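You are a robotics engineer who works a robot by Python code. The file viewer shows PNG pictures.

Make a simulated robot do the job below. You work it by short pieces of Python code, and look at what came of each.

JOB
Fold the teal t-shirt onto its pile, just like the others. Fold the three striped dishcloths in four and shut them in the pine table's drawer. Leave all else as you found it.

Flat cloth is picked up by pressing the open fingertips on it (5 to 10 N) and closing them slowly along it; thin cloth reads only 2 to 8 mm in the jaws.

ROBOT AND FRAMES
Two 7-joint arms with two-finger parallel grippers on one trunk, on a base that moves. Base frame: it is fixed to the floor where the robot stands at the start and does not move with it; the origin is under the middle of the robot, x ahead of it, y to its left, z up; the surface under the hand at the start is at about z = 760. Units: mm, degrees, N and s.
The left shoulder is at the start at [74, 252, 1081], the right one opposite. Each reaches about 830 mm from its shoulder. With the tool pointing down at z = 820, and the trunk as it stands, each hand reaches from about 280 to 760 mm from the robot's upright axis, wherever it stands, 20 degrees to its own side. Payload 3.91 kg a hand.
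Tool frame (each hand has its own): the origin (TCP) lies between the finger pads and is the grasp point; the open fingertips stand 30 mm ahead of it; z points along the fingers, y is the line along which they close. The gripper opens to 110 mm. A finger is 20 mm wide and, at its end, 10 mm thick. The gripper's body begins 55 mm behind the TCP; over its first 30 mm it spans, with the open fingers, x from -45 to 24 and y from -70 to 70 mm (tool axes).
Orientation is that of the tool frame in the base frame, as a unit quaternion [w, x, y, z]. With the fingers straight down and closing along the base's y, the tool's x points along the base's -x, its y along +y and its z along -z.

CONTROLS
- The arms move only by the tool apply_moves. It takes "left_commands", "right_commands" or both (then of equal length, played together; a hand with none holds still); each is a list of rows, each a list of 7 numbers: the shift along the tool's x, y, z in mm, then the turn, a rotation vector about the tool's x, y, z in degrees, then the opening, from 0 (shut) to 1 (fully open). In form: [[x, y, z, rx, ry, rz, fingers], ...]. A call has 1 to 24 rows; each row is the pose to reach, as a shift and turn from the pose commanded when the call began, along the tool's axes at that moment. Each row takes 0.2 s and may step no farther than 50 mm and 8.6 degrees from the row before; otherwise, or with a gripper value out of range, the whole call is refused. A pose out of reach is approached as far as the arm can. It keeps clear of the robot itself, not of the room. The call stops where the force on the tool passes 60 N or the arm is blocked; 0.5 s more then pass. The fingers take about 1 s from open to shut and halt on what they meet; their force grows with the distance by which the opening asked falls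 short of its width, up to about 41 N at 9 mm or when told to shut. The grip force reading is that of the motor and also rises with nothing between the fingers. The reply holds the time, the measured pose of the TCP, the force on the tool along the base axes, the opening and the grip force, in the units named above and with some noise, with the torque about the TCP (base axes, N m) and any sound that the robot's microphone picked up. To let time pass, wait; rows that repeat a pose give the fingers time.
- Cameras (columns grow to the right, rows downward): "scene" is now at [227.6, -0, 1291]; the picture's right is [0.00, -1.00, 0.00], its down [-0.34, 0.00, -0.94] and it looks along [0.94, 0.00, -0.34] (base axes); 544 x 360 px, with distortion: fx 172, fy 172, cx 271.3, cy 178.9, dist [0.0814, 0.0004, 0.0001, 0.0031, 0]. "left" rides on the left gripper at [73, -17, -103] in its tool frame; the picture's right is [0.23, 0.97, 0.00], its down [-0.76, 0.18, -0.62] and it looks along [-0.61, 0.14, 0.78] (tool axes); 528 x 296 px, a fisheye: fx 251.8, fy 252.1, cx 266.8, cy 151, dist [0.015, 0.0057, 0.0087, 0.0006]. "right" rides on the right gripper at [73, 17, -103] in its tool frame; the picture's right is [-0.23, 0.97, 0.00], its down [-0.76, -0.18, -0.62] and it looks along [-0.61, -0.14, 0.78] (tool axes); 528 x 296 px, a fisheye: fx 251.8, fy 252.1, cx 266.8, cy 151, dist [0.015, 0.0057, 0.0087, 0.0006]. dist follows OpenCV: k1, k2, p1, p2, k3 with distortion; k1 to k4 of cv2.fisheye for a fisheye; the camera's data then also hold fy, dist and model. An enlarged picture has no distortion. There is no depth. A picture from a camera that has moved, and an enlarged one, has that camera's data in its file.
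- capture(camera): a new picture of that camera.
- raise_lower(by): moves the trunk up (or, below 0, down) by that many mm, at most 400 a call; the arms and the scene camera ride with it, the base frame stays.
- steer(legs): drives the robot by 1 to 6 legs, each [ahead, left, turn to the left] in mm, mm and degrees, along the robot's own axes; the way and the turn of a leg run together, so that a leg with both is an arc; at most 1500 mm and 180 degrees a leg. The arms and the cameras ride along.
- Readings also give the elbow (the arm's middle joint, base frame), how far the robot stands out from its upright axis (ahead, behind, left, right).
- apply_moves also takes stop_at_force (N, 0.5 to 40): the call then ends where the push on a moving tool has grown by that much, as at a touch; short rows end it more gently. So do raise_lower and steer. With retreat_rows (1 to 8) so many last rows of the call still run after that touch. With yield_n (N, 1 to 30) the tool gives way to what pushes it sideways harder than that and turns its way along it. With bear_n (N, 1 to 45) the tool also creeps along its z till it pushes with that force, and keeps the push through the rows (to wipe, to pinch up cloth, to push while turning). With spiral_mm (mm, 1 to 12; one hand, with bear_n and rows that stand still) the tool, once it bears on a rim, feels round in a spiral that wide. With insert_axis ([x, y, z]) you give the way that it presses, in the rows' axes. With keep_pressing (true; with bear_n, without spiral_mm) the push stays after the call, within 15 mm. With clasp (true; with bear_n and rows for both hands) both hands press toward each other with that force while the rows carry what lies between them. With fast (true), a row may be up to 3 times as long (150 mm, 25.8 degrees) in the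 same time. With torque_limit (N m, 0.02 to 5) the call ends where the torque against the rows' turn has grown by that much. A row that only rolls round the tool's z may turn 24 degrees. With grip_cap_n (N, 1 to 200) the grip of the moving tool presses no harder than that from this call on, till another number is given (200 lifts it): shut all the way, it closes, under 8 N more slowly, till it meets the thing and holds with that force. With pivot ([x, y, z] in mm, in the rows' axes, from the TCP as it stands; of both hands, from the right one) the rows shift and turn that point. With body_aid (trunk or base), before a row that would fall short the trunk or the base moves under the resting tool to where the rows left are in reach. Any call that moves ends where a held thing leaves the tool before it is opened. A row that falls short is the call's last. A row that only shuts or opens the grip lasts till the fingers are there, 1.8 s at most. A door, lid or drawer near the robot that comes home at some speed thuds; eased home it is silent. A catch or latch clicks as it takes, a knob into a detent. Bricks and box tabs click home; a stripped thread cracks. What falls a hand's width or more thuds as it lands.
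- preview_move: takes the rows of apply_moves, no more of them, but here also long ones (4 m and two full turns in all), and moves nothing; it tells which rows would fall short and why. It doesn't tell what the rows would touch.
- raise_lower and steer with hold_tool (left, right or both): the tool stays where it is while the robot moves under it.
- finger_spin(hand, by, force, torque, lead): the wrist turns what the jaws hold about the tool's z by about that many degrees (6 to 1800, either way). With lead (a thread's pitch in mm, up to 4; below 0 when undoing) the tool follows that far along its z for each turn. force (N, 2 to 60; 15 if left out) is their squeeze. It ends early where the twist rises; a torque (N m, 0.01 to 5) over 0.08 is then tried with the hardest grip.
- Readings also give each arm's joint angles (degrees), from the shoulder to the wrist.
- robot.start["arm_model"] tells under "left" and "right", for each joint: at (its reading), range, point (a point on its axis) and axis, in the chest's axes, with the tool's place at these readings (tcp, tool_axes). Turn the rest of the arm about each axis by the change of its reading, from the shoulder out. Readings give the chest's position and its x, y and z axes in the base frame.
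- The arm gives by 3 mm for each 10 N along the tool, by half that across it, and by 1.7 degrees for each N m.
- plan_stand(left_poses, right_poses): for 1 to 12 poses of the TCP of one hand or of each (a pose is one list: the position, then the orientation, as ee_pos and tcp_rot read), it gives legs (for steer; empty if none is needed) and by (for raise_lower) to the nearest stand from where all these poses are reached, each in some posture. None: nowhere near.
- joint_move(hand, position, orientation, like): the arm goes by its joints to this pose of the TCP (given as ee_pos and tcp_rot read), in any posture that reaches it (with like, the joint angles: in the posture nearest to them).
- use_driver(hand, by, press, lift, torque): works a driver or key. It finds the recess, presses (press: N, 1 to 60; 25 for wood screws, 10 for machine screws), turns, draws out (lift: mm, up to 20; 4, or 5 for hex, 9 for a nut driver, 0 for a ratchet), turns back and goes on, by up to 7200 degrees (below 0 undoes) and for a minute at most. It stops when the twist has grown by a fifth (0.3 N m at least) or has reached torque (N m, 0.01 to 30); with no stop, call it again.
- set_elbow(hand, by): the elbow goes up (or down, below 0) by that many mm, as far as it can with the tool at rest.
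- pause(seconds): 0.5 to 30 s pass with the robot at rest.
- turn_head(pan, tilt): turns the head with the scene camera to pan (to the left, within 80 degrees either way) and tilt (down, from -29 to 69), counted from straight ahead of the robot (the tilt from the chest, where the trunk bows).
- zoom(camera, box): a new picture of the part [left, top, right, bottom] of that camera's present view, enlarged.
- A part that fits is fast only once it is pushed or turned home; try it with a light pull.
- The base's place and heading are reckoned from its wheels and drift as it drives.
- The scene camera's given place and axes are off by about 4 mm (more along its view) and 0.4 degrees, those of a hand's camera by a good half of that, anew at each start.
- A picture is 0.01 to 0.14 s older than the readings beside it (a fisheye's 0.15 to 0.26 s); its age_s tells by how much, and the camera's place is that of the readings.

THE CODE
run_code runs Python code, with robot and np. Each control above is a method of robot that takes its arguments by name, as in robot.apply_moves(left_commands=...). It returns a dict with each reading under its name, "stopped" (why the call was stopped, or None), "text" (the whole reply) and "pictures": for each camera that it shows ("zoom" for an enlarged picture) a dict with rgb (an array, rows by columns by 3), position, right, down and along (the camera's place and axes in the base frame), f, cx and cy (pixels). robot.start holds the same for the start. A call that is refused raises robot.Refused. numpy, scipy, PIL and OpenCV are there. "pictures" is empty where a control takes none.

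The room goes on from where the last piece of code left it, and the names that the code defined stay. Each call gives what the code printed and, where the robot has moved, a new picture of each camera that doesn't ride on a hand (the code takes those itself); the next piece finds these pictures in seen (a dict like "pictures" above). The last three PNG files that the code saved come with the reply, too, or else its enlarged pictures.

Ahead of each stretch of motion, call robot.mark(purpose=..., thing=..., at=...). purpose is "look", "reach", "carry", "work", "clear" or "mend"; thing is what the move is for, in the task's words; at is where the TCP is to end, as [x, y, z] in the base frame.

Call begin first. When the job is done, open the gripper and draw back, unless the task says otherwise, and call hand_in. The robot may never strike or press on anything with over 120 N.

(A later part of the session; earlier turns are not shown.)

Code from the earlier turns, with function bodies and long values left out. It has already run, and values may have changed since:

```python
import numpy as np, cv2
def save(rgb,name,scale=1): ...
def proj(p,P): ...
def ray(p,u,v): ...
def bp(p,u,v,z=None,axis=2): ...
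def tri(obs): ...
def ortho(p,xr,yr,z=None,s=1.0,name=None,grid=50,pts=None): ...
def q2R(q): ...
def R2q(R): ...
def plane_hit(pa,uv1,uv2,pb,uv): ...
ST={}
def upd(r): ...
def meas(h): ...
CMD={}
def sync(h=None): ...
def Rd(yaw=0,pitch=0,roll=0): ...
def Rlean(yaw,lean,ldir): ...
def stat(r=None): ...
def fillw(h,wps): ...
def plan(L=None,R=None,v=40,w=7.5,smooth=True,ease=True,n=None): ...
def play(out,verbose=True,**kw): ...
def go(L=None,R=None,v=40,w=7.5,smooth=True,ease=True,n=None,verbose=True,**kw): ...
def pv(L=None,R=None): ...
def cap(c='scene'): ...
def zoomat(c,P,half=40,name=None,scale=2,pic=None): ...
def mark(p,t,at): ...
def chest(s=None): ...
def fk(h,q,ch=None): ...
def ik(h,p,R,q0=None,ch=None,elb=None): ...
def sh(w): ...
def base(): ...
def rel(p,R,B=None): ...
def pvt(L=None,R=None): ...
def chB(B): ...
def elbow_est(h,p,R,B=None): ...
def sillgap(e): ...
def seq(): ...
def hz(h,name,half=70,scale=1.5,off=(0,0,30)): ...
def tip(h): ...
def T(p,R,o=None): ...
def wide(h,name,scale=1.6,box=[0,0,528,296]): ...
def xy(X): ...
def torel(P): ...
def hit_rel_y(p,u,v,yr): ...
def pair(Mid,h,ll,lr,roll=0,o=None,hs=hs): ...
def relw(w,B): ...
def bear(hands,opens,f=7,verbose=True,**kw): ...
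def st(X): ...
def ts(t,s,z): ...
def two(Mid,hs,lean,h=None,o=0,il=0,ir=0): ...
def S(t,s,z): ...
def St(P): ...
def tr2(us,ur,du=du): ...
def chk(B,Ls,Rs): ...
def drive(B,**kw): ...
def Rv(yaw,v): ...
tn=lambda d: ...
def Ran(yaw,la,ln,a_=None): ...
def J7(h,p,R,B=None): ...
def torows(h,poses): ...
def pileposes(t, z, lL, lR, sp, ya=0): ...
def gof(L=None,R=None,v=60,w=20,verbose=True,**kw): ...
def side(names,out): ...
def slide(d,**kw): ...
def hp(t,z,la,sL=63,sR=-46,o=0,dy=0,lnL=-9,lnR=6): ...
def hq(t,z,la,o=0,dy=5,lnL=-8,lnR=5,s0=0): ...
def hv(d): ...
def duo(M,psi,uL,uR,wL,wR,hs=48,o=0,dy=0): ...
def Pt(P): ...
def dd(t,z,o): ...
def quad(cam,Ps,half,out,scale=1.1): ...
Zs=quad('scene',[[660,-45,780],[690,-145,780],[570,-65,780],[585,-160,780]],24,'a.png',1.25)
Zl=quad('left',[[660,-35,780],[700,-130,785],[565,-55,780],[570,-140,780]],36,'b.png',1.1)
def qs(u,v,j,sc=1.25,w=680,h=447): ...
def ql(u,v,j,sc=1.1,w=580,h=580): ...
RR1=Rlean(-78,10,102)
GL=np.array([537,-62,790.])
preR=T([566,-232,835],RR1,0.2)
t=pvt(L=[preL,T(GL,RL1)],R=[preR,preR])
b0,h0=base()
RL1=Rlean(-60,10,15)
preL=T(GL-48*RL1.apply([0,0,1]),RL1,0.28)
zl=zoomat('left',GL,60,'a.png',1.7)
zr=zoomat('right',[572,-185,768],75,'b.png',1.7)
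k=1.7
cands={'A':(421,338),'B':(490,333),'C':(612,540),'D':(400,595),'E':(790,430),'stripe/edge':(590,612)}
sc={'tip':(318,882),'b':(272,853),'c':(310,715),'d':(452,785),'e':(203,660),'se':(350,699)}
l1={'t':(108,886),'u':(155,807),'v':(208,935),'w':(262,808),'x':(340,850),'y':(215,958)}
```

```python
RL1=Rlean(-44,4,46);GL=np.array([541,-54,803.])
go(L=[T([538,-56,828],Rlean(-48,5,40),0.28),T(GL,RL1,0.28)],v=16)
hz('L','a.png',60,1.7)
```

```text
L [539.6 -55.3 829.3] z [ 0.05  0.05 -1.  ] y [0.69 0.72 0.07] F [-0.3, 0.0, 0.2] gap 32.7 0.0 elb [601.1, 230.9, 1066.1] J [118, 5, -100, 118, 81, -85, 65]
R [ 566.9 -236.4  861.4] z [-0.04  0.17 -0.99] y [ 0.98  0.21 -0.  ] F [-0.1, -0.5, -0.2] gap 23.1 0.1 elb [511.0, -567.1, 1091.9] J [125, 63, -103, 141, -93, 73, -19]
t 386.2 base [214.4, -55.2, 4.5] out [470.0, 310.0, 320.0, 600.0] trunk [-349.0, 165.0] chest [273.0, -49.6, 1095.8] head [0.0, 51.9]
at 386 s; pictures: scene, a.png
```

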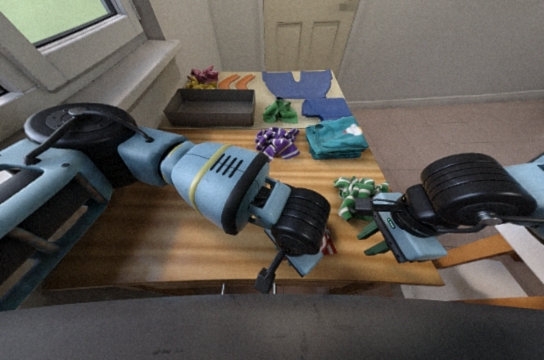

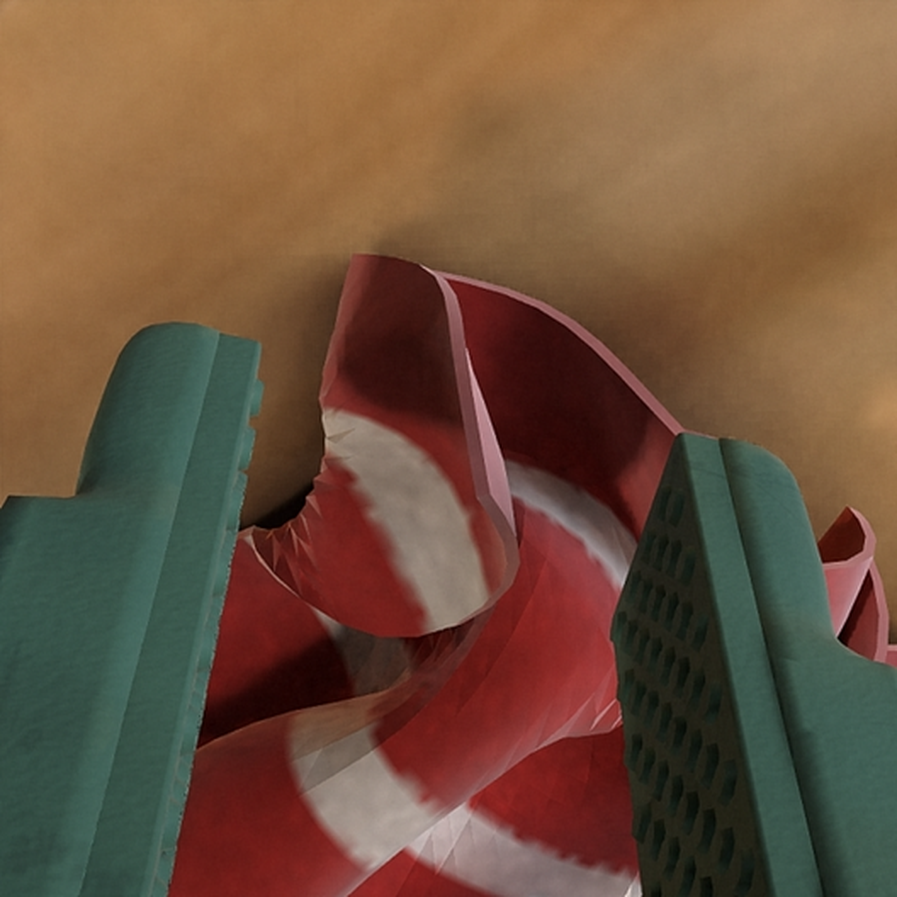

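```python
def shut(hs,rows=(.2,.12,.05,0,0,0)):
    play({h:[(CMD[h][0],CMD[h][1],o) for o in rows] for h in hs},verbose=False)
shut('L');print(ST['left_finger_gap'],ST['left_gripper_force'])
mark('work','draw out the red dishcloth corner',T([545,60,850],Rd(-80,0,0))[0])
go(L=[T([541,-30,835],Rlean(-55,3,20),0),T([545,70,850],Rd(-80,4,0),0)],R=[T([563,-205,825],RR1,0.2),T([561,-186,805],Rlean(-76,10,104),0.2)],v=30)
zr=zoomat('right',[572,-178,768],85,'b.png',1.7);hz('L','a.png',90,1.7)
```

```text
1.5 41.5
L [545.1  72.4 877.1] z [ 0.01 -0.07 -1.  ] y [ 0.98  0.18 -0.  ] F [-0.4, -0.1, -0.1] gap 1.5 40.5 elb [543.9, 392.9, 1094.2] J [123, 35, -96, 135, 87, -81, 15]
R [ 562.  -191.   831.1] z [-0.04  0.17 -0.99] y [ 0.97  0.24 -0.  ] F [-0.4, -0.2, -0.1] gap 23.1 0.1 elb [557.9, -525.0, 1078.0] J [121, 52, -105, 139, -99, 70, -11]
t 389.6 base [214.4, -55.2, 4.5] out [430.0, 310.0, 480.0, 570.0] trunk [-349.0, 165.0] chest [273.3, -49.6, 1093.9] head [0.0, 51.9]
at 390 s; pictures: scene, b.png, a.png
```

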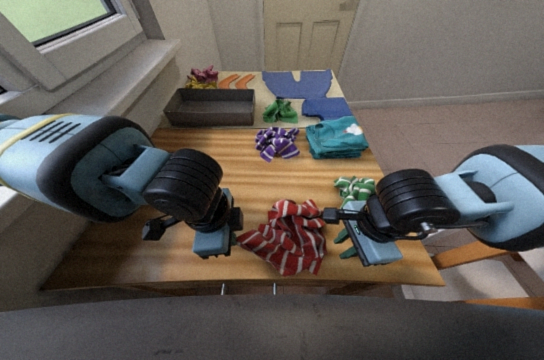

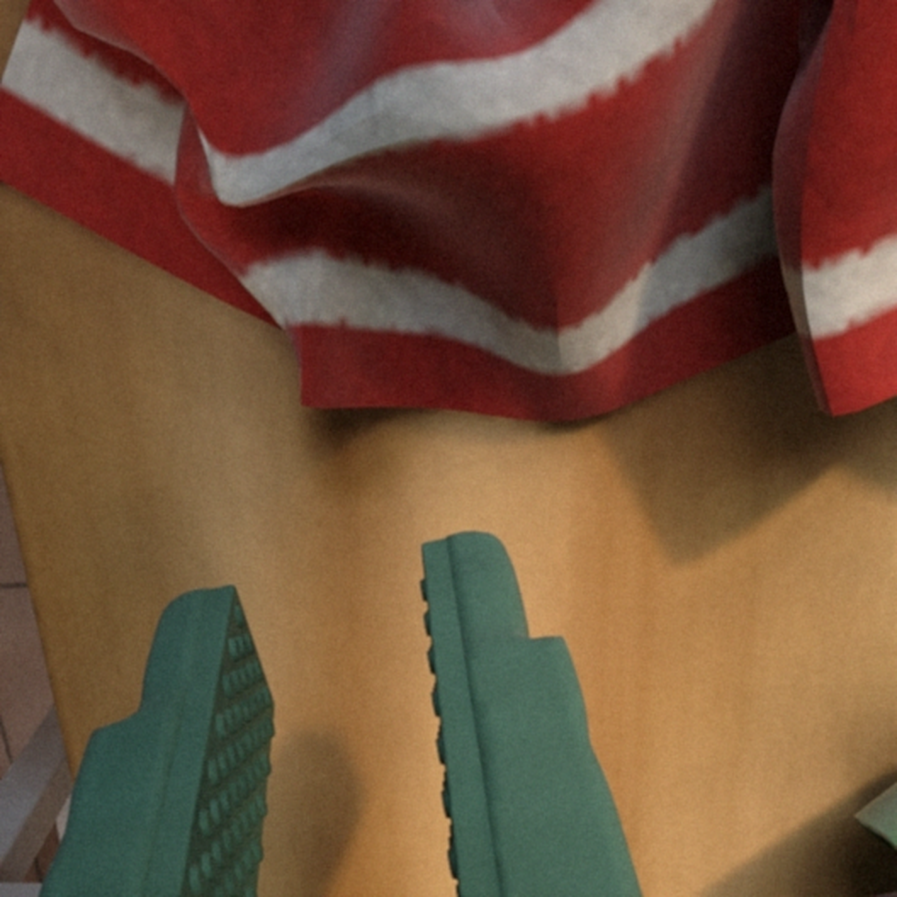

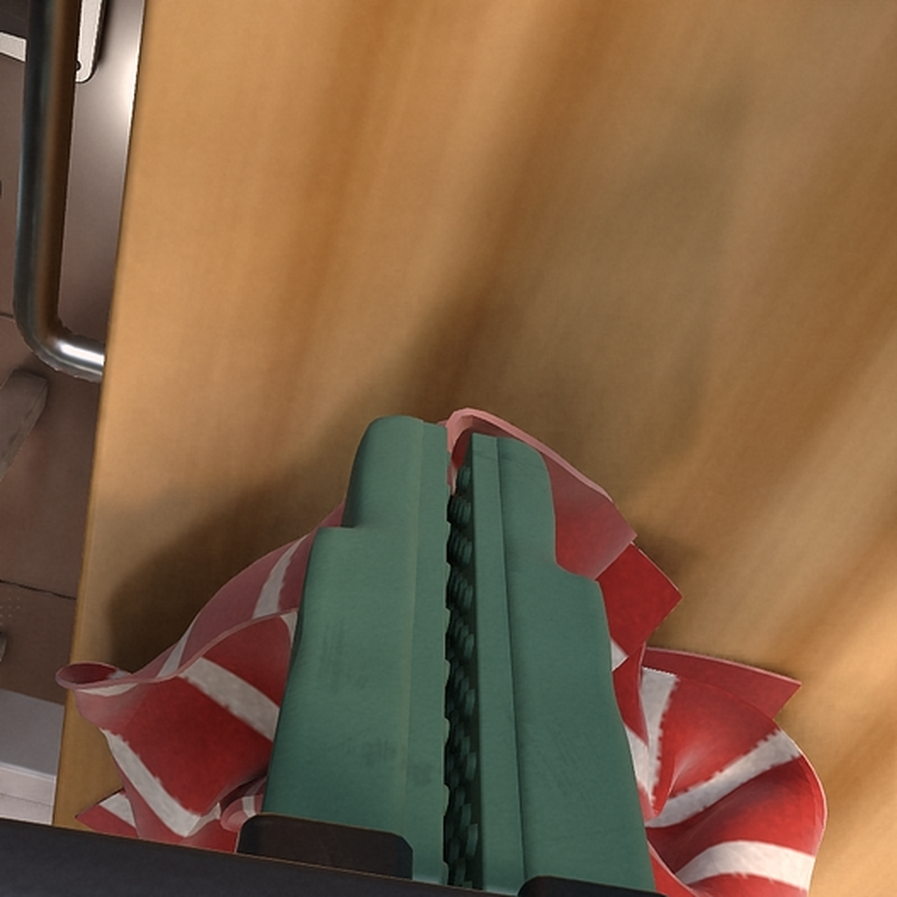

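```python
zs=zoomat('scene',[600,-70,780],62,'a.png',2)
ortho(zs,(480,760),(-230,70),766,3,'o.png',grid=20)
zr=zoomat('right',[560,-150,768],110,'b.png',1.7)
```

```text
at 390 s; pictures: a.png, o.png, b.png
```

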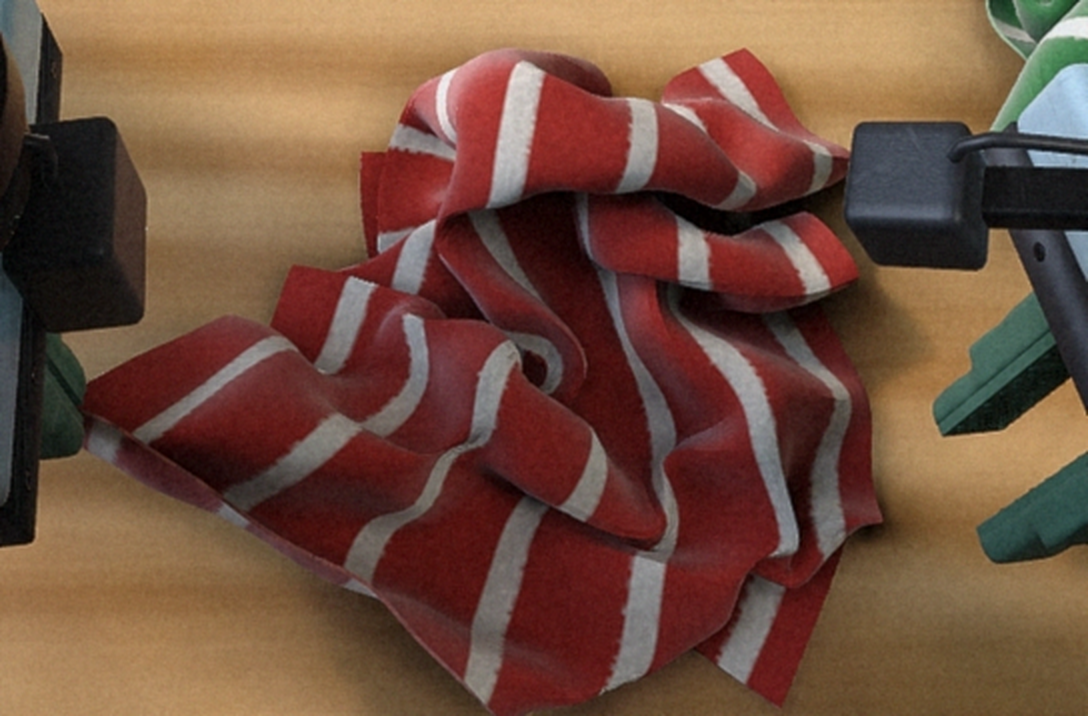

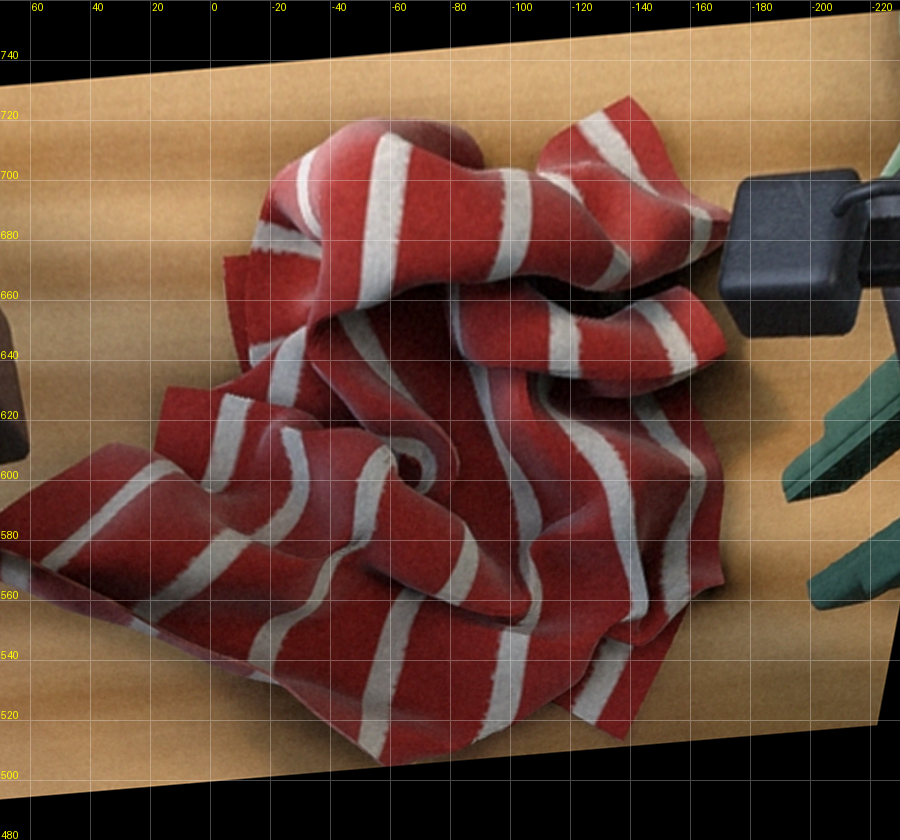

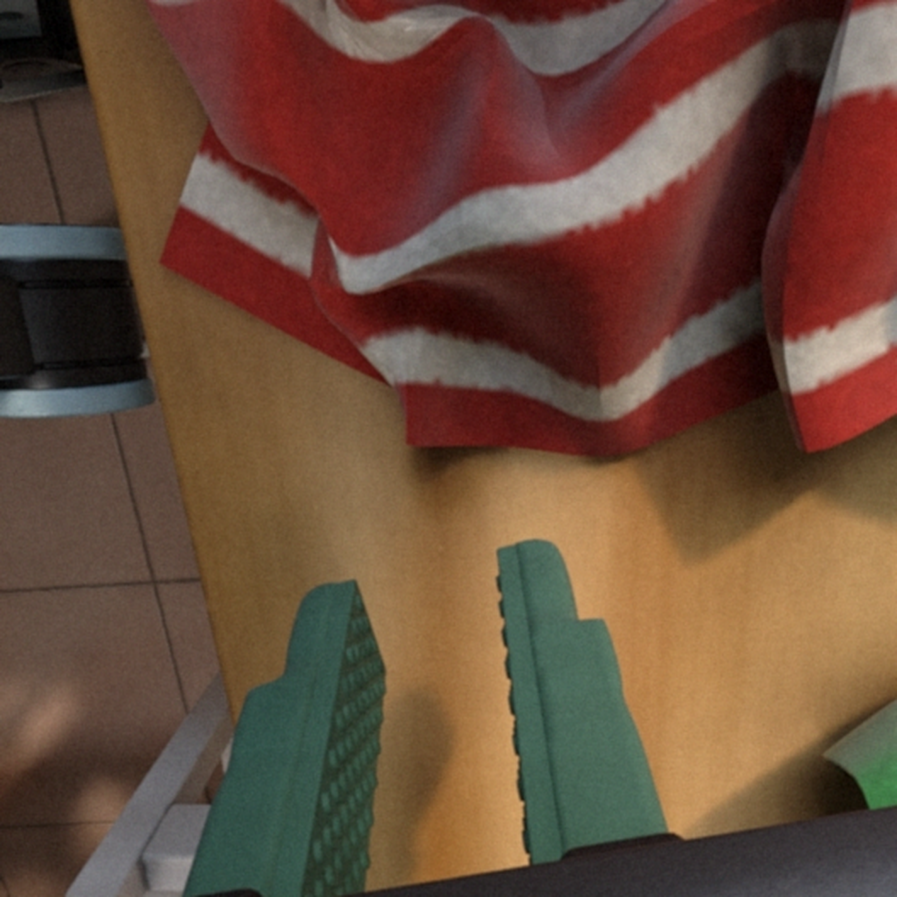

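```python
C=bp(zr,162/k,262/k,763);print(C,bp(zr,210/k,125/k,763),bp(zr,385/k,380/k,763),'table edge',bp(zr,132/k,280/k,762))
RR1=Rlean(-74,7,106)
g=T(C+7*hv(16)+[0,0,9],RR1,0.2)
print(pvt(R=[g]))
mark('reach','red dishcloth right corner',g[0])
go(R=[T(C+7*hv(16)+[2,-12,34],RR1,0.2),g],v=24)
hz('R','a.png',60,1.7)
```

```text
[ 505.5931358  -132.15195742  763.        ] [ 517.32146369 -110.95398308  763.        ] [ 547.53835872 -151.91148785  763.        ] table edge [ 498.97275234 -135.24406769  762.        ]
every row is in reach
L [545.2  72.  877.1] z [ 0.01 -0.07 -1.  ] y [ 0.98  0.18 -0.  ] F [0.1, -0.4, -0.2] gap 1.5 40.8 elb [544.2, 393.0, 1094.8] J [123, 34, -96, 135, 87, -81, 15]
R [ 513.3 -132.9  798. ] z [-0.04  0.12 -0.99] y [ 0.96  0.28 -0.  ] F [0.0, -0.4, -0.1] gap 23.1 0.0 elb [610.0, -445.1, 1049.0] J [115, 35, -108, 140, -110, 73, 6]
t 391.3 base [214.4, -55.2, 4.5] out [430.0, 310.0, 480.0, 490.0] trunk [-349.0, 165.0] chest [272.9, -49.6, 1096.0] head [0.0, 51.9]
at 391 s; pictures: scene, a.png
```

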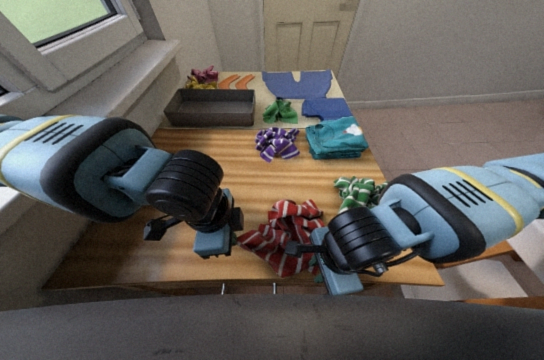

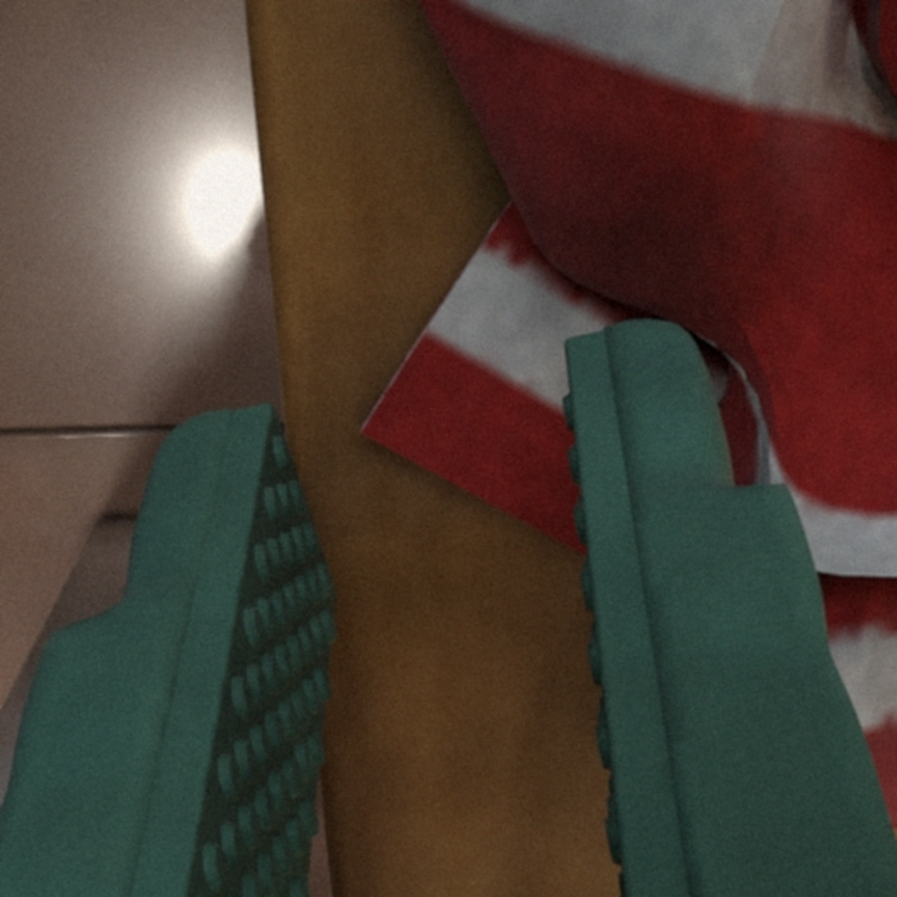

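```python
mark('work','pinch the red dishcloth corner',CMD['R'][0])
bear('R',[.21]*4+[.15,.09,0,0],5)
print(tip('R'));hz('R','a.png',60,1.7)
```

```text
L [545.   72.1 877.2] z [ 0.01 -0.07 -1.  ] y [ 0.98  0.18 -0.  ] F [0.0, -0.1, -0.3] gap 1.5 40.6 elb [544.2, 393.0, 1094.8] J [123, 34, -96, 135, 87, -81, 15]
R [ 513.  -132.2  793.6] z [-0.03  0.12 -0.99] y [0.96 0.28 0.  ] F [0.4, 0.7, 4.8] gap 0.0 29.2 elb [611.1, -442.0, 1044.9] J [114, 35, -108, 140, -111, 73, 6]
t 393.8 base [214.4, -55.2, 4.5] out [430.0, 310.0, 480.0, 490.0] trunk [-349.0, 165.0] chest [272.6, -49.5, 1096.1] head [0.0, 51.9]
[ 512.12775624 -129.05071422  766.79848531]
at 394 s; pictures: scene, a.png
```

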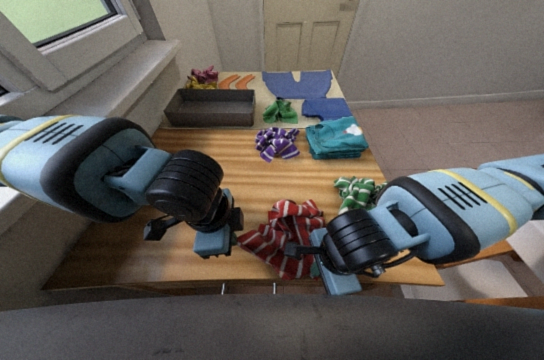

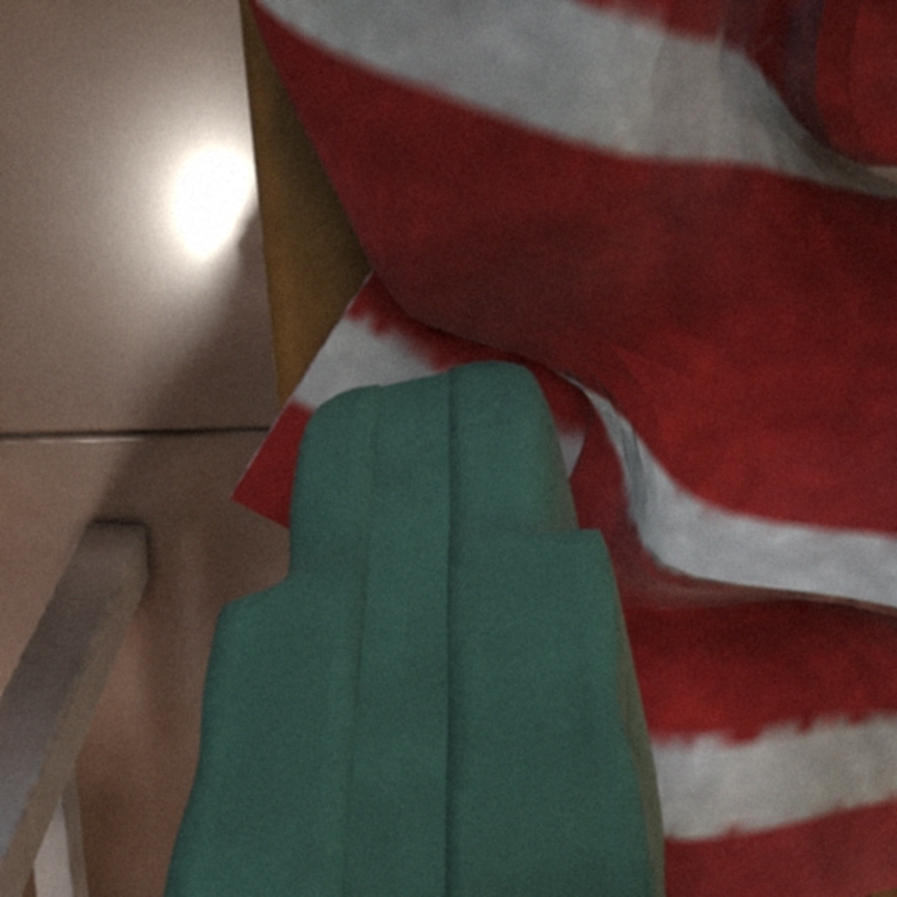

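```python
p0=tip('R');RR1=CMD['R'][1]
mark('mend','red dishcloth right corner',T(p0+[26,-42,0],RR1)[0])
pl=plan(R=[T(p0+[26,-42,0],RR1,0)],v=12)
play(pl,bear_n=3.5,verbose=False)
p1=tip('R');print(p1)
go(R=[T(p1+[0,0,12],RR1,0.05),T(p1+[2,-4,26],Rlean(-90,5,100),0.22)],v=14)
zr=hz('R','a.png',85,1.7);ortho(zr,(490,600),(-220,-110),763,6,'o.png',grid=10)
```

```text
[ 537.1558795  -169.40964798  766.702442  ]
L [544.7  71.9 877. ] z [ 0.01 -0.07 -1.  ] y [ 0.98  0.18 -0.  ] F [-0.4, -0.1, -0.5] gap 1.5 41.1 elb [544.0, 391.8, 1094.9] J [123, 34, -96, 135, 87, -81, 16]
R [ 539.9 -177.9  817.7] z [-0.02  0.08 -1.  ] y [ 1.   -0.01 -0.02] F [0.0, 0.0, -0.4] gap 23.7 0.0 elb [582.0, -494.0, 1062.9] J [117, 45, -105, 141, -105, 76, 13]
t 396.9 base [214.4, -55.2, 4.5] out [430.0, 310.0, 480.0, 540.0] trunk [-349.0, 165.0] chest [272.9, -49.6, 1096.0] head [0.0, 51.9]
at 397 s; pictures: scene, a.png, o.png
```

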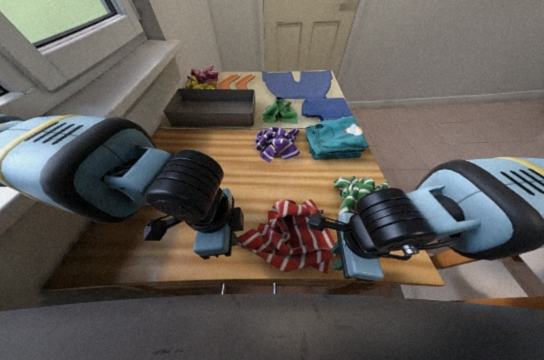

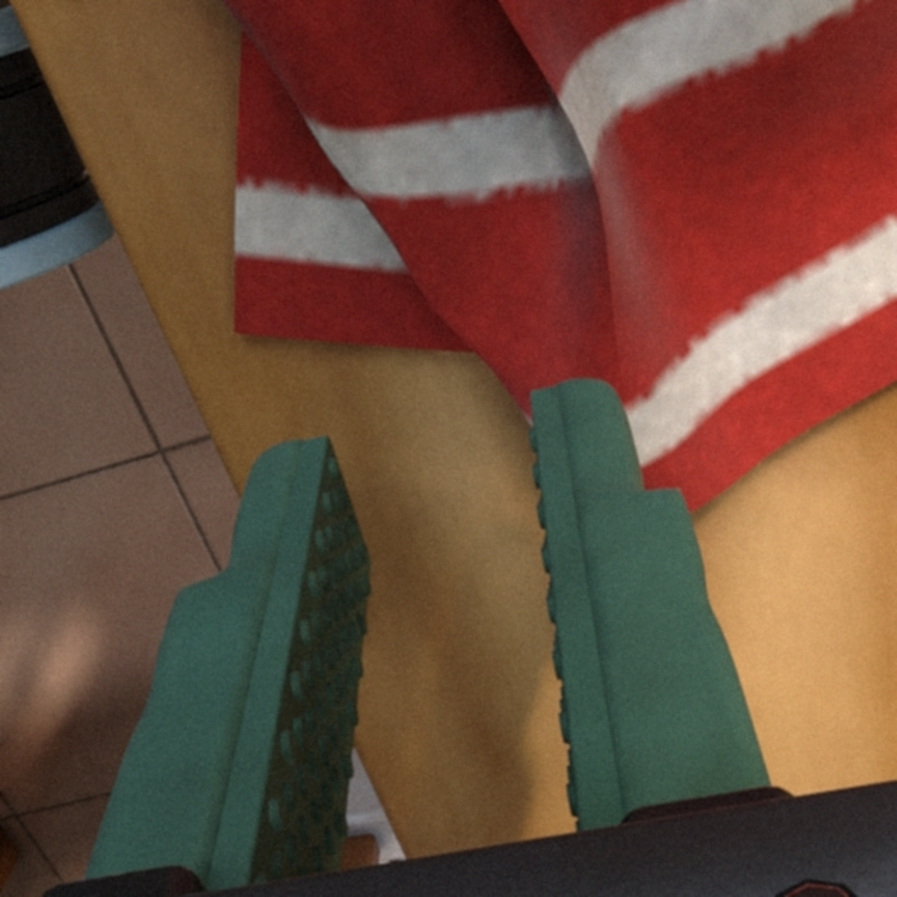

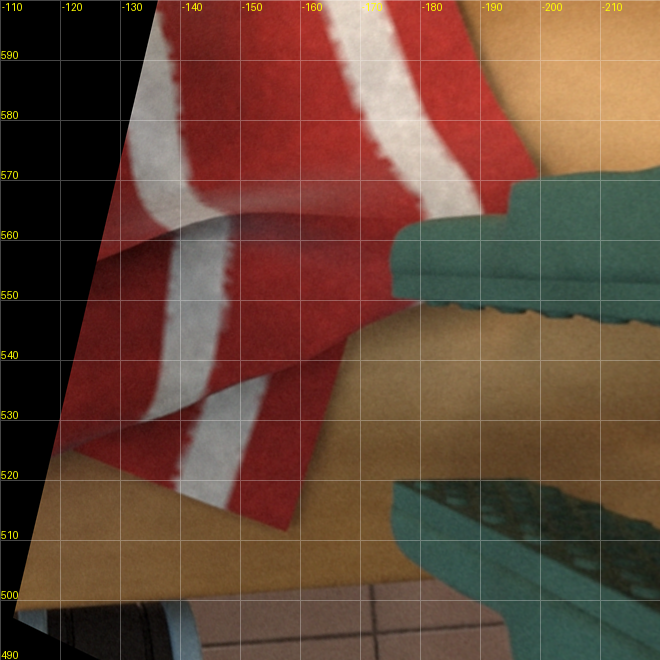

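```python
mark('work','lift the red dishcloth by its corner',[625,-5,1010])
go(L=[T([575,50,915],Rd(-84,6,0),0),T([625,-5,985],Rd(-88,8,0),0)],R=[T([540,-190,810],Rlean(-90,5,100),0.22),T([545,-215,830],Rlean(-90,8,100),0.22)],v=26)
zs=zoomat('scene',[600,-100,810],75,'a.png',2)
zr=zoomat('right',[545,-150,768],110,'b.png',1.7)
```

```text
off L 54.2 2.6
off R 26.2 2.3
STOP None ['right hand out of reach, approached as far as the arm can: row 6 (row 6: joint 4 at its end (1 is at the shoulder); short by 8.0 mm and 1.0 degrees)', "left joints allow a turn about the tool's z of: [170.0, -180.0]", "right joints allow a turn about the tool's z of: [160.0, -180.0]", 'stops so far: 1']
L [597.9  30.9 977.5] z [ 0.   -0.12 -0.99] y [ 1.    0.07 -0.  ] F [0.2, 0.4, 0.1] gap 1.5 41.0 elb [558.0, 359.0, 1145.0] J [131, 28, -86, 120, 102, -85, 2]
R [ 543.8 -199.7  838.8] z [-0.03  0.1  -0.99] y [ 1.   -0.   -0.03] F [-0.5, -0.1, -0.3] gap 23.7 0.1 elb [560.2, -521.9, 1081.0] J [121, 51, -105, 143, -101, 75, 7]
t 398.5 base [214.4, -55.2, 4.5] out [460.0, 310.0, 440.0, 570.0] trunk [-349.0, 165.0] chest [272.7, -49.6, 1097.6] head [0.0, 51.9]
at 399 s; pictures: scene, a.png, b.png
```

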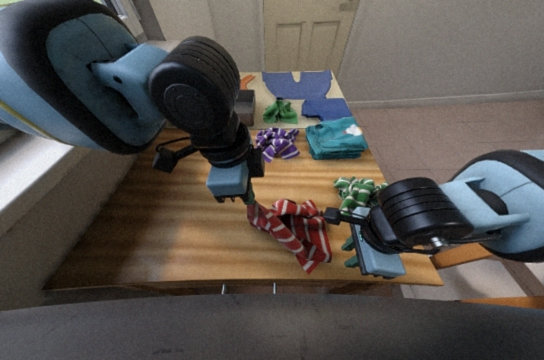

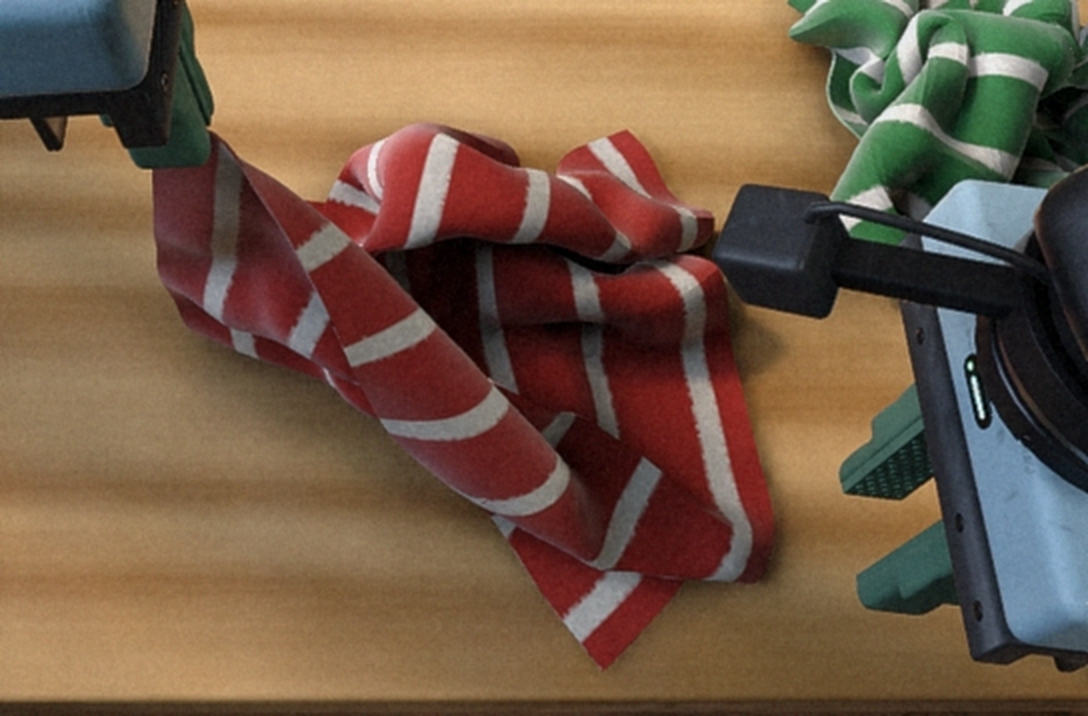

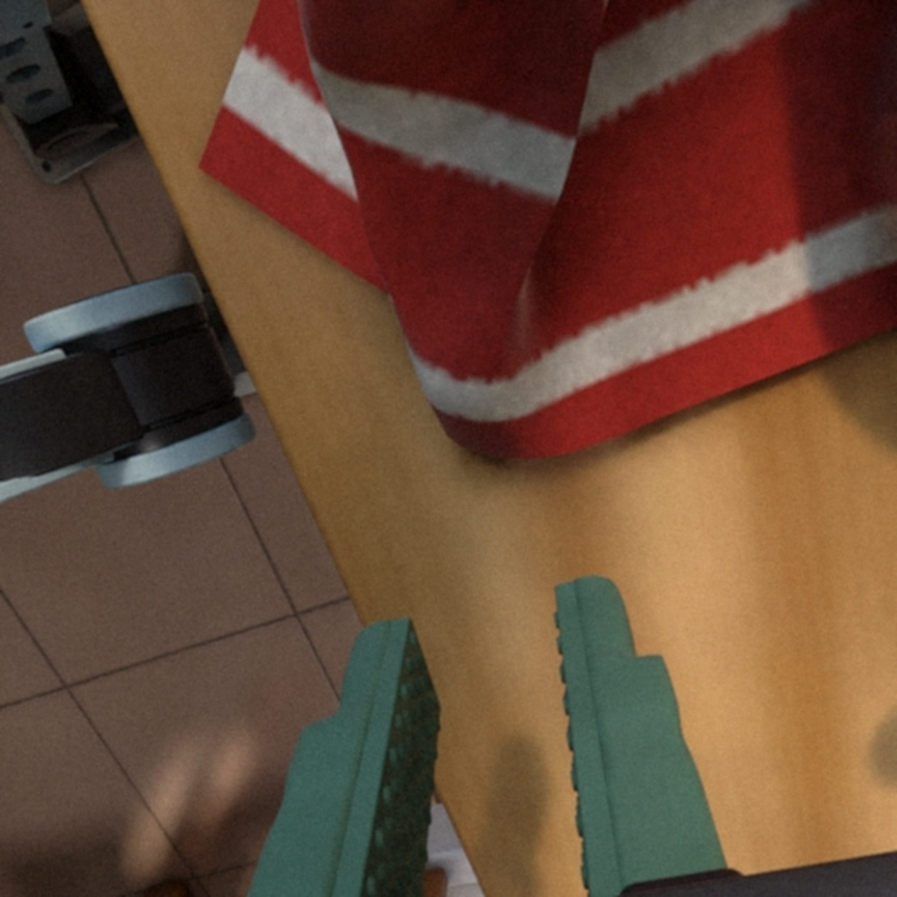

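```python
def mv(L=None,R=None,**kw):
    t=pvt(L=L,R=R)
    if 'every' not in t: print('NOT RUN:',t);raise RuntimeError('preview')
    r=go(L=L,R=R,**kw)
    if r['bad']: raise RuntimeError('move off')
    return r
ortho(zr,(490,600),(-190,-70),763,6,'o.png',grid=10);ortho(zs,(490,600),(-190,-70),764,6,'o2.png',grid=10);side(['o.png','o2.png'],'c.png')
```

```text
at 399 s; pictures: o.png, o2.png, c.png
```

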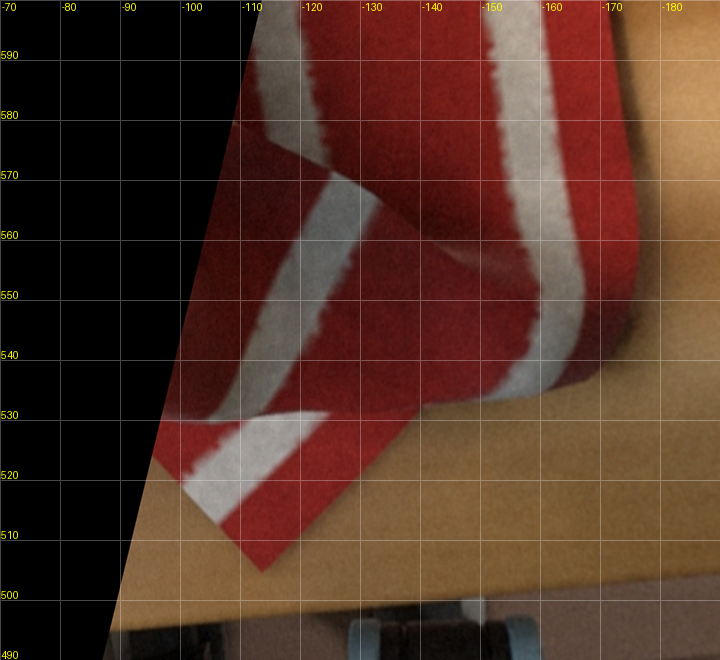

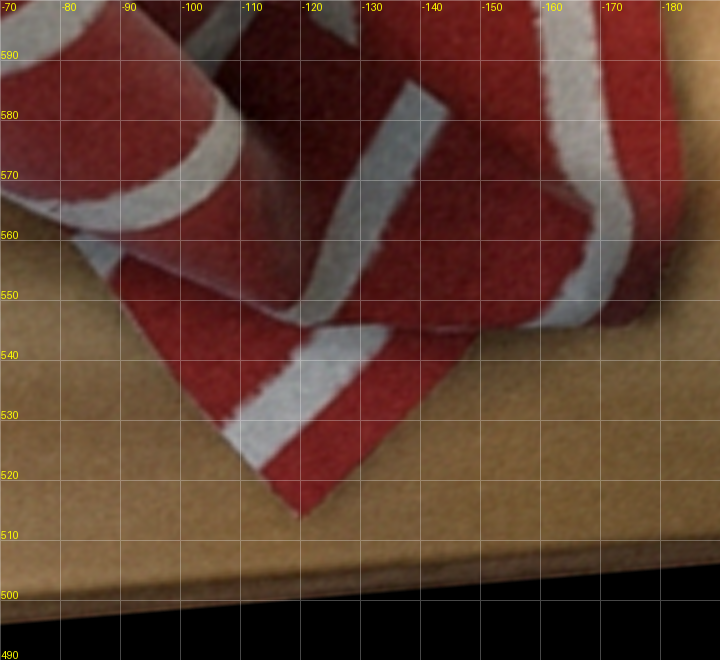

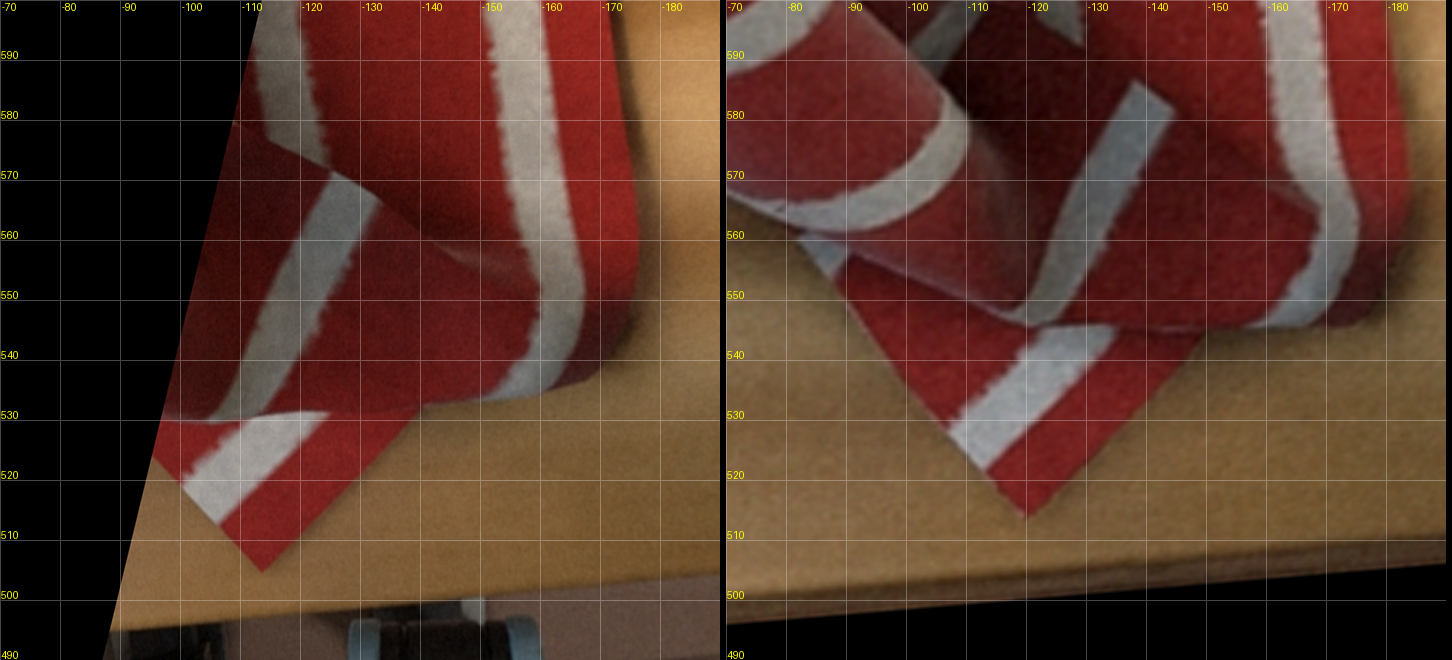

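```python
RR1=Rd(0,-3,0)
mark('reach','red dishcloth right corner',T([518,-114,770],RR1)[0])
mv(R=[T([528,-165,815],Rd(-45,0,3),0.2),T([517,-118,795],Rd(-6,-3,0),0.19),T([517,-114,778],RR1,0.19)],v=30)
zr=hz('R','a.png',70,1.7);ortho(zr,(490,570),(-160,-70),763,7,'o.png',grid=10,pts=[tip('R')+[dx,dy,0] for dx in (-10,10) for dy in (-10.5,10.5)])
```

```text
NOT RUN: right: row 1 (row 1: joint 4 at its end (1 is at the shoulder); short by 22.0 mm and 27.0 degrees
Traceback (most recent call last):
  File "code166", line 3, in <module>
    mv(R=[T([528,-165,815],Rd(-45,0,3),0.2),T([517,-118,795],Rd(-6,-3,0),0.19),T([517,-114,778],RR1,0.19)],v=30)
    ~~^^^^^^^^^^^^^^^^^^^^^^^^^^^^^^^^^^^^^^^^^^^^^^^^^^^^^^^^^^^^^^^^^^^^^^^^^^^^^^^^^^^^^^^^^^^^^^^^^^^^^^^^^^
  File "code165", line 3, in mv
    if 'every' not in t: print('NOT RUN:',t);raise RuntimeError('preview')
                                             ^^^^^^^^^^^^^^^^^^^^^^^^^^^^^
RuntimeError: preview
at 399 s; pictures: scene
```

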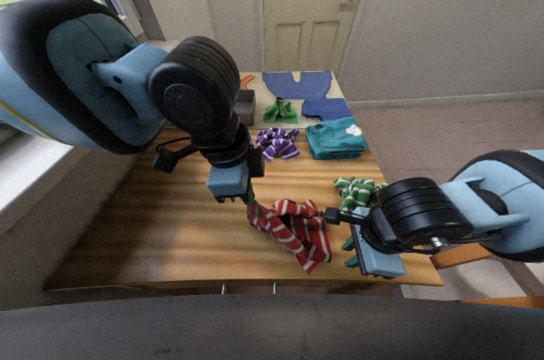

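```python
slide(-62*hv(4.7),hold_tool='both')
mv(R=[T([528,-165,815],Rd(-45,0,3),0.2),T([517,-118,795],Rd(-6,-2,0),0.19),T([517,-114,778],Rd(0,-2,0),0.19)],v=30)
zr=hz('R','a.png',70,1.7);ortho(zr,(490,570),(-160,-70),763,7,'o.png',grid=10,pts=[tip('R')+[dx,dy,0] for dx in (-10,10) for dy in (-10.5,10.5)])
```

```text
L [598.8  32.2 977.7] z [ 0.01 -0.12 -0.99] y [ 1.    0.08 -0.  ] F [-0.1, 0.3, 0.0] gap 1.5 41.2 elb [502.0, 346.9, 1136.0] J [129, 26, -86, 108, 100, -87, -8]
R [ 545.1 -198.9  838.5] z [-0.03  0.1  -1.  ] y [ 1.   -0.   -0.03] F [-0.3, -0.1, -0.2] gap 23.7 0.1 elb [505.8, -518.0, 1082.0] J [120, 49, -102, 131, -96, 75, -2]
t 400.9 base [156.1, -60.5, 5.0] out [500.0, 310.0, 430.0, 560.0] trunk [-351.0, 163.0] chest [212.0, -54.4, 1097.5] head [0.0, 51.9]
L [598.2  32.  978.2] z [ 0.01 -0.12 -0.99] y [ 1.    0.08 -0.  ] F [-0.1, -0.4, 0.0] gap 1.5 41.0 elb [502.0, 346.9, 1136.0] J [129, 26, -86, 108, 100, -87, -8]
R [ 517.3 -114.4  805.5] z [-0.03  0.   -1.  ] y [ 0.  1. -0.] F [0.0, -0.3, 0.3] gap 20.7 0.1 elb [566.0, -409.8, 1073.0] J [119, 28, -107, 125, -99, 75, -76]
t 404.1 base [156.0, -60.5, 5.0] out [500.0, 310.0, 430.0, 450.0] trunk [-351.0, 163.0] chest [211.5, -54.4, 1097.4] head [0.0, 51.9]
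at 404 s; pictures: scene, a.png, o.png
```

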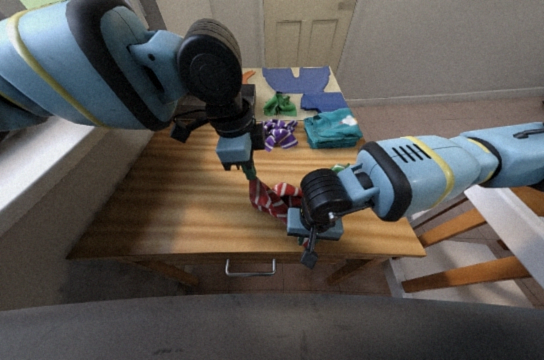

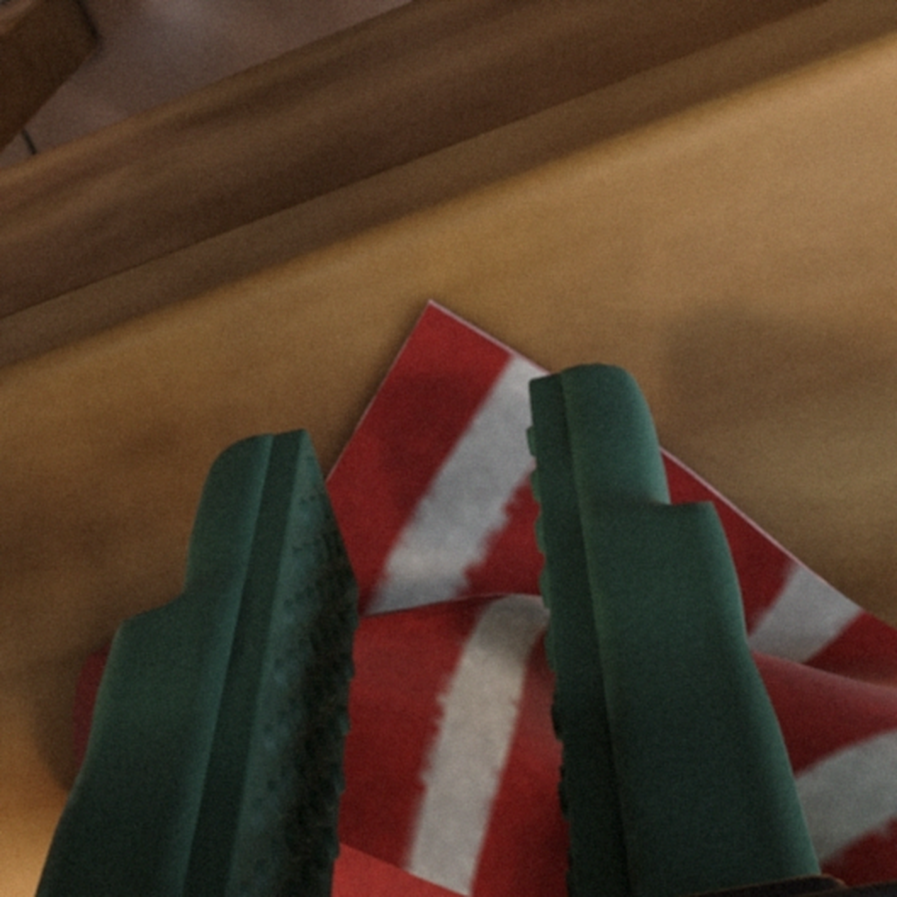

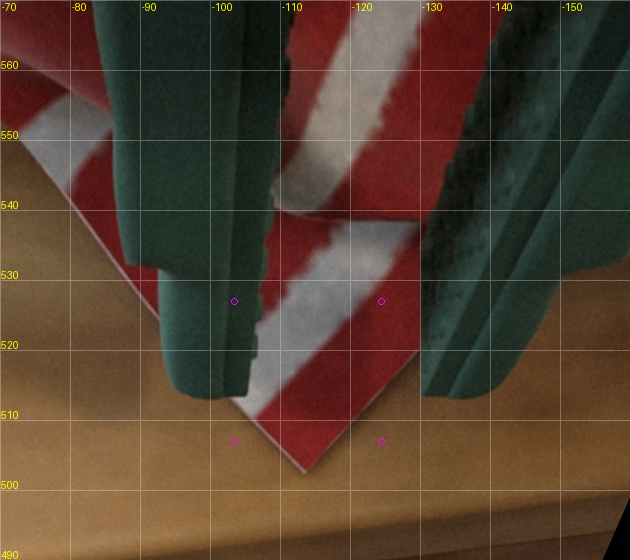

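```python
mv(R=[T([520,-113.5,770],Rd(0,-2,0),0.19)],v=10,verbose=False)
mark('work','pinch the red dishcloth corner',CMD['R'][0])
bear('R',[.19]*4+[.15,.11,.06,0,0],6)
print(tip('R'));hz('R','a.png',60,1.7)
```

```text
L [597.9  32.  978.3] z [ 0.01 -0.12 -0.99] y [ 1.    0.08 -0.  ] F [-0.2, -0.4, -0.1] gap 1.5 41.0 elb [502.0, 346.9, 1136.0] J [129, 26, -86, 108, 100, -87, -8]
R [ 520.5 -113.   792. ] z [-0.03  0.   -1.  ] y [-0.  1.  0.] F [-0.3, -1.5, 5.7] gap 0.0 20.9 elb [567.1, -408.0, 1065.0] J [118, 27, -108, 124, -101, 75, -77]
t 411.8 base [156.0, -60.5, 5.0] out [500.0, 310.0, 430.0, 450.0] trunk [-351.0, 163.0] chest [211.1, -54.6, 1097.6] head [0.0, 51.9]
[ 519.69012984 -112.94682207  765.01220123]
at 412 s; pictures: scene, a.png
```

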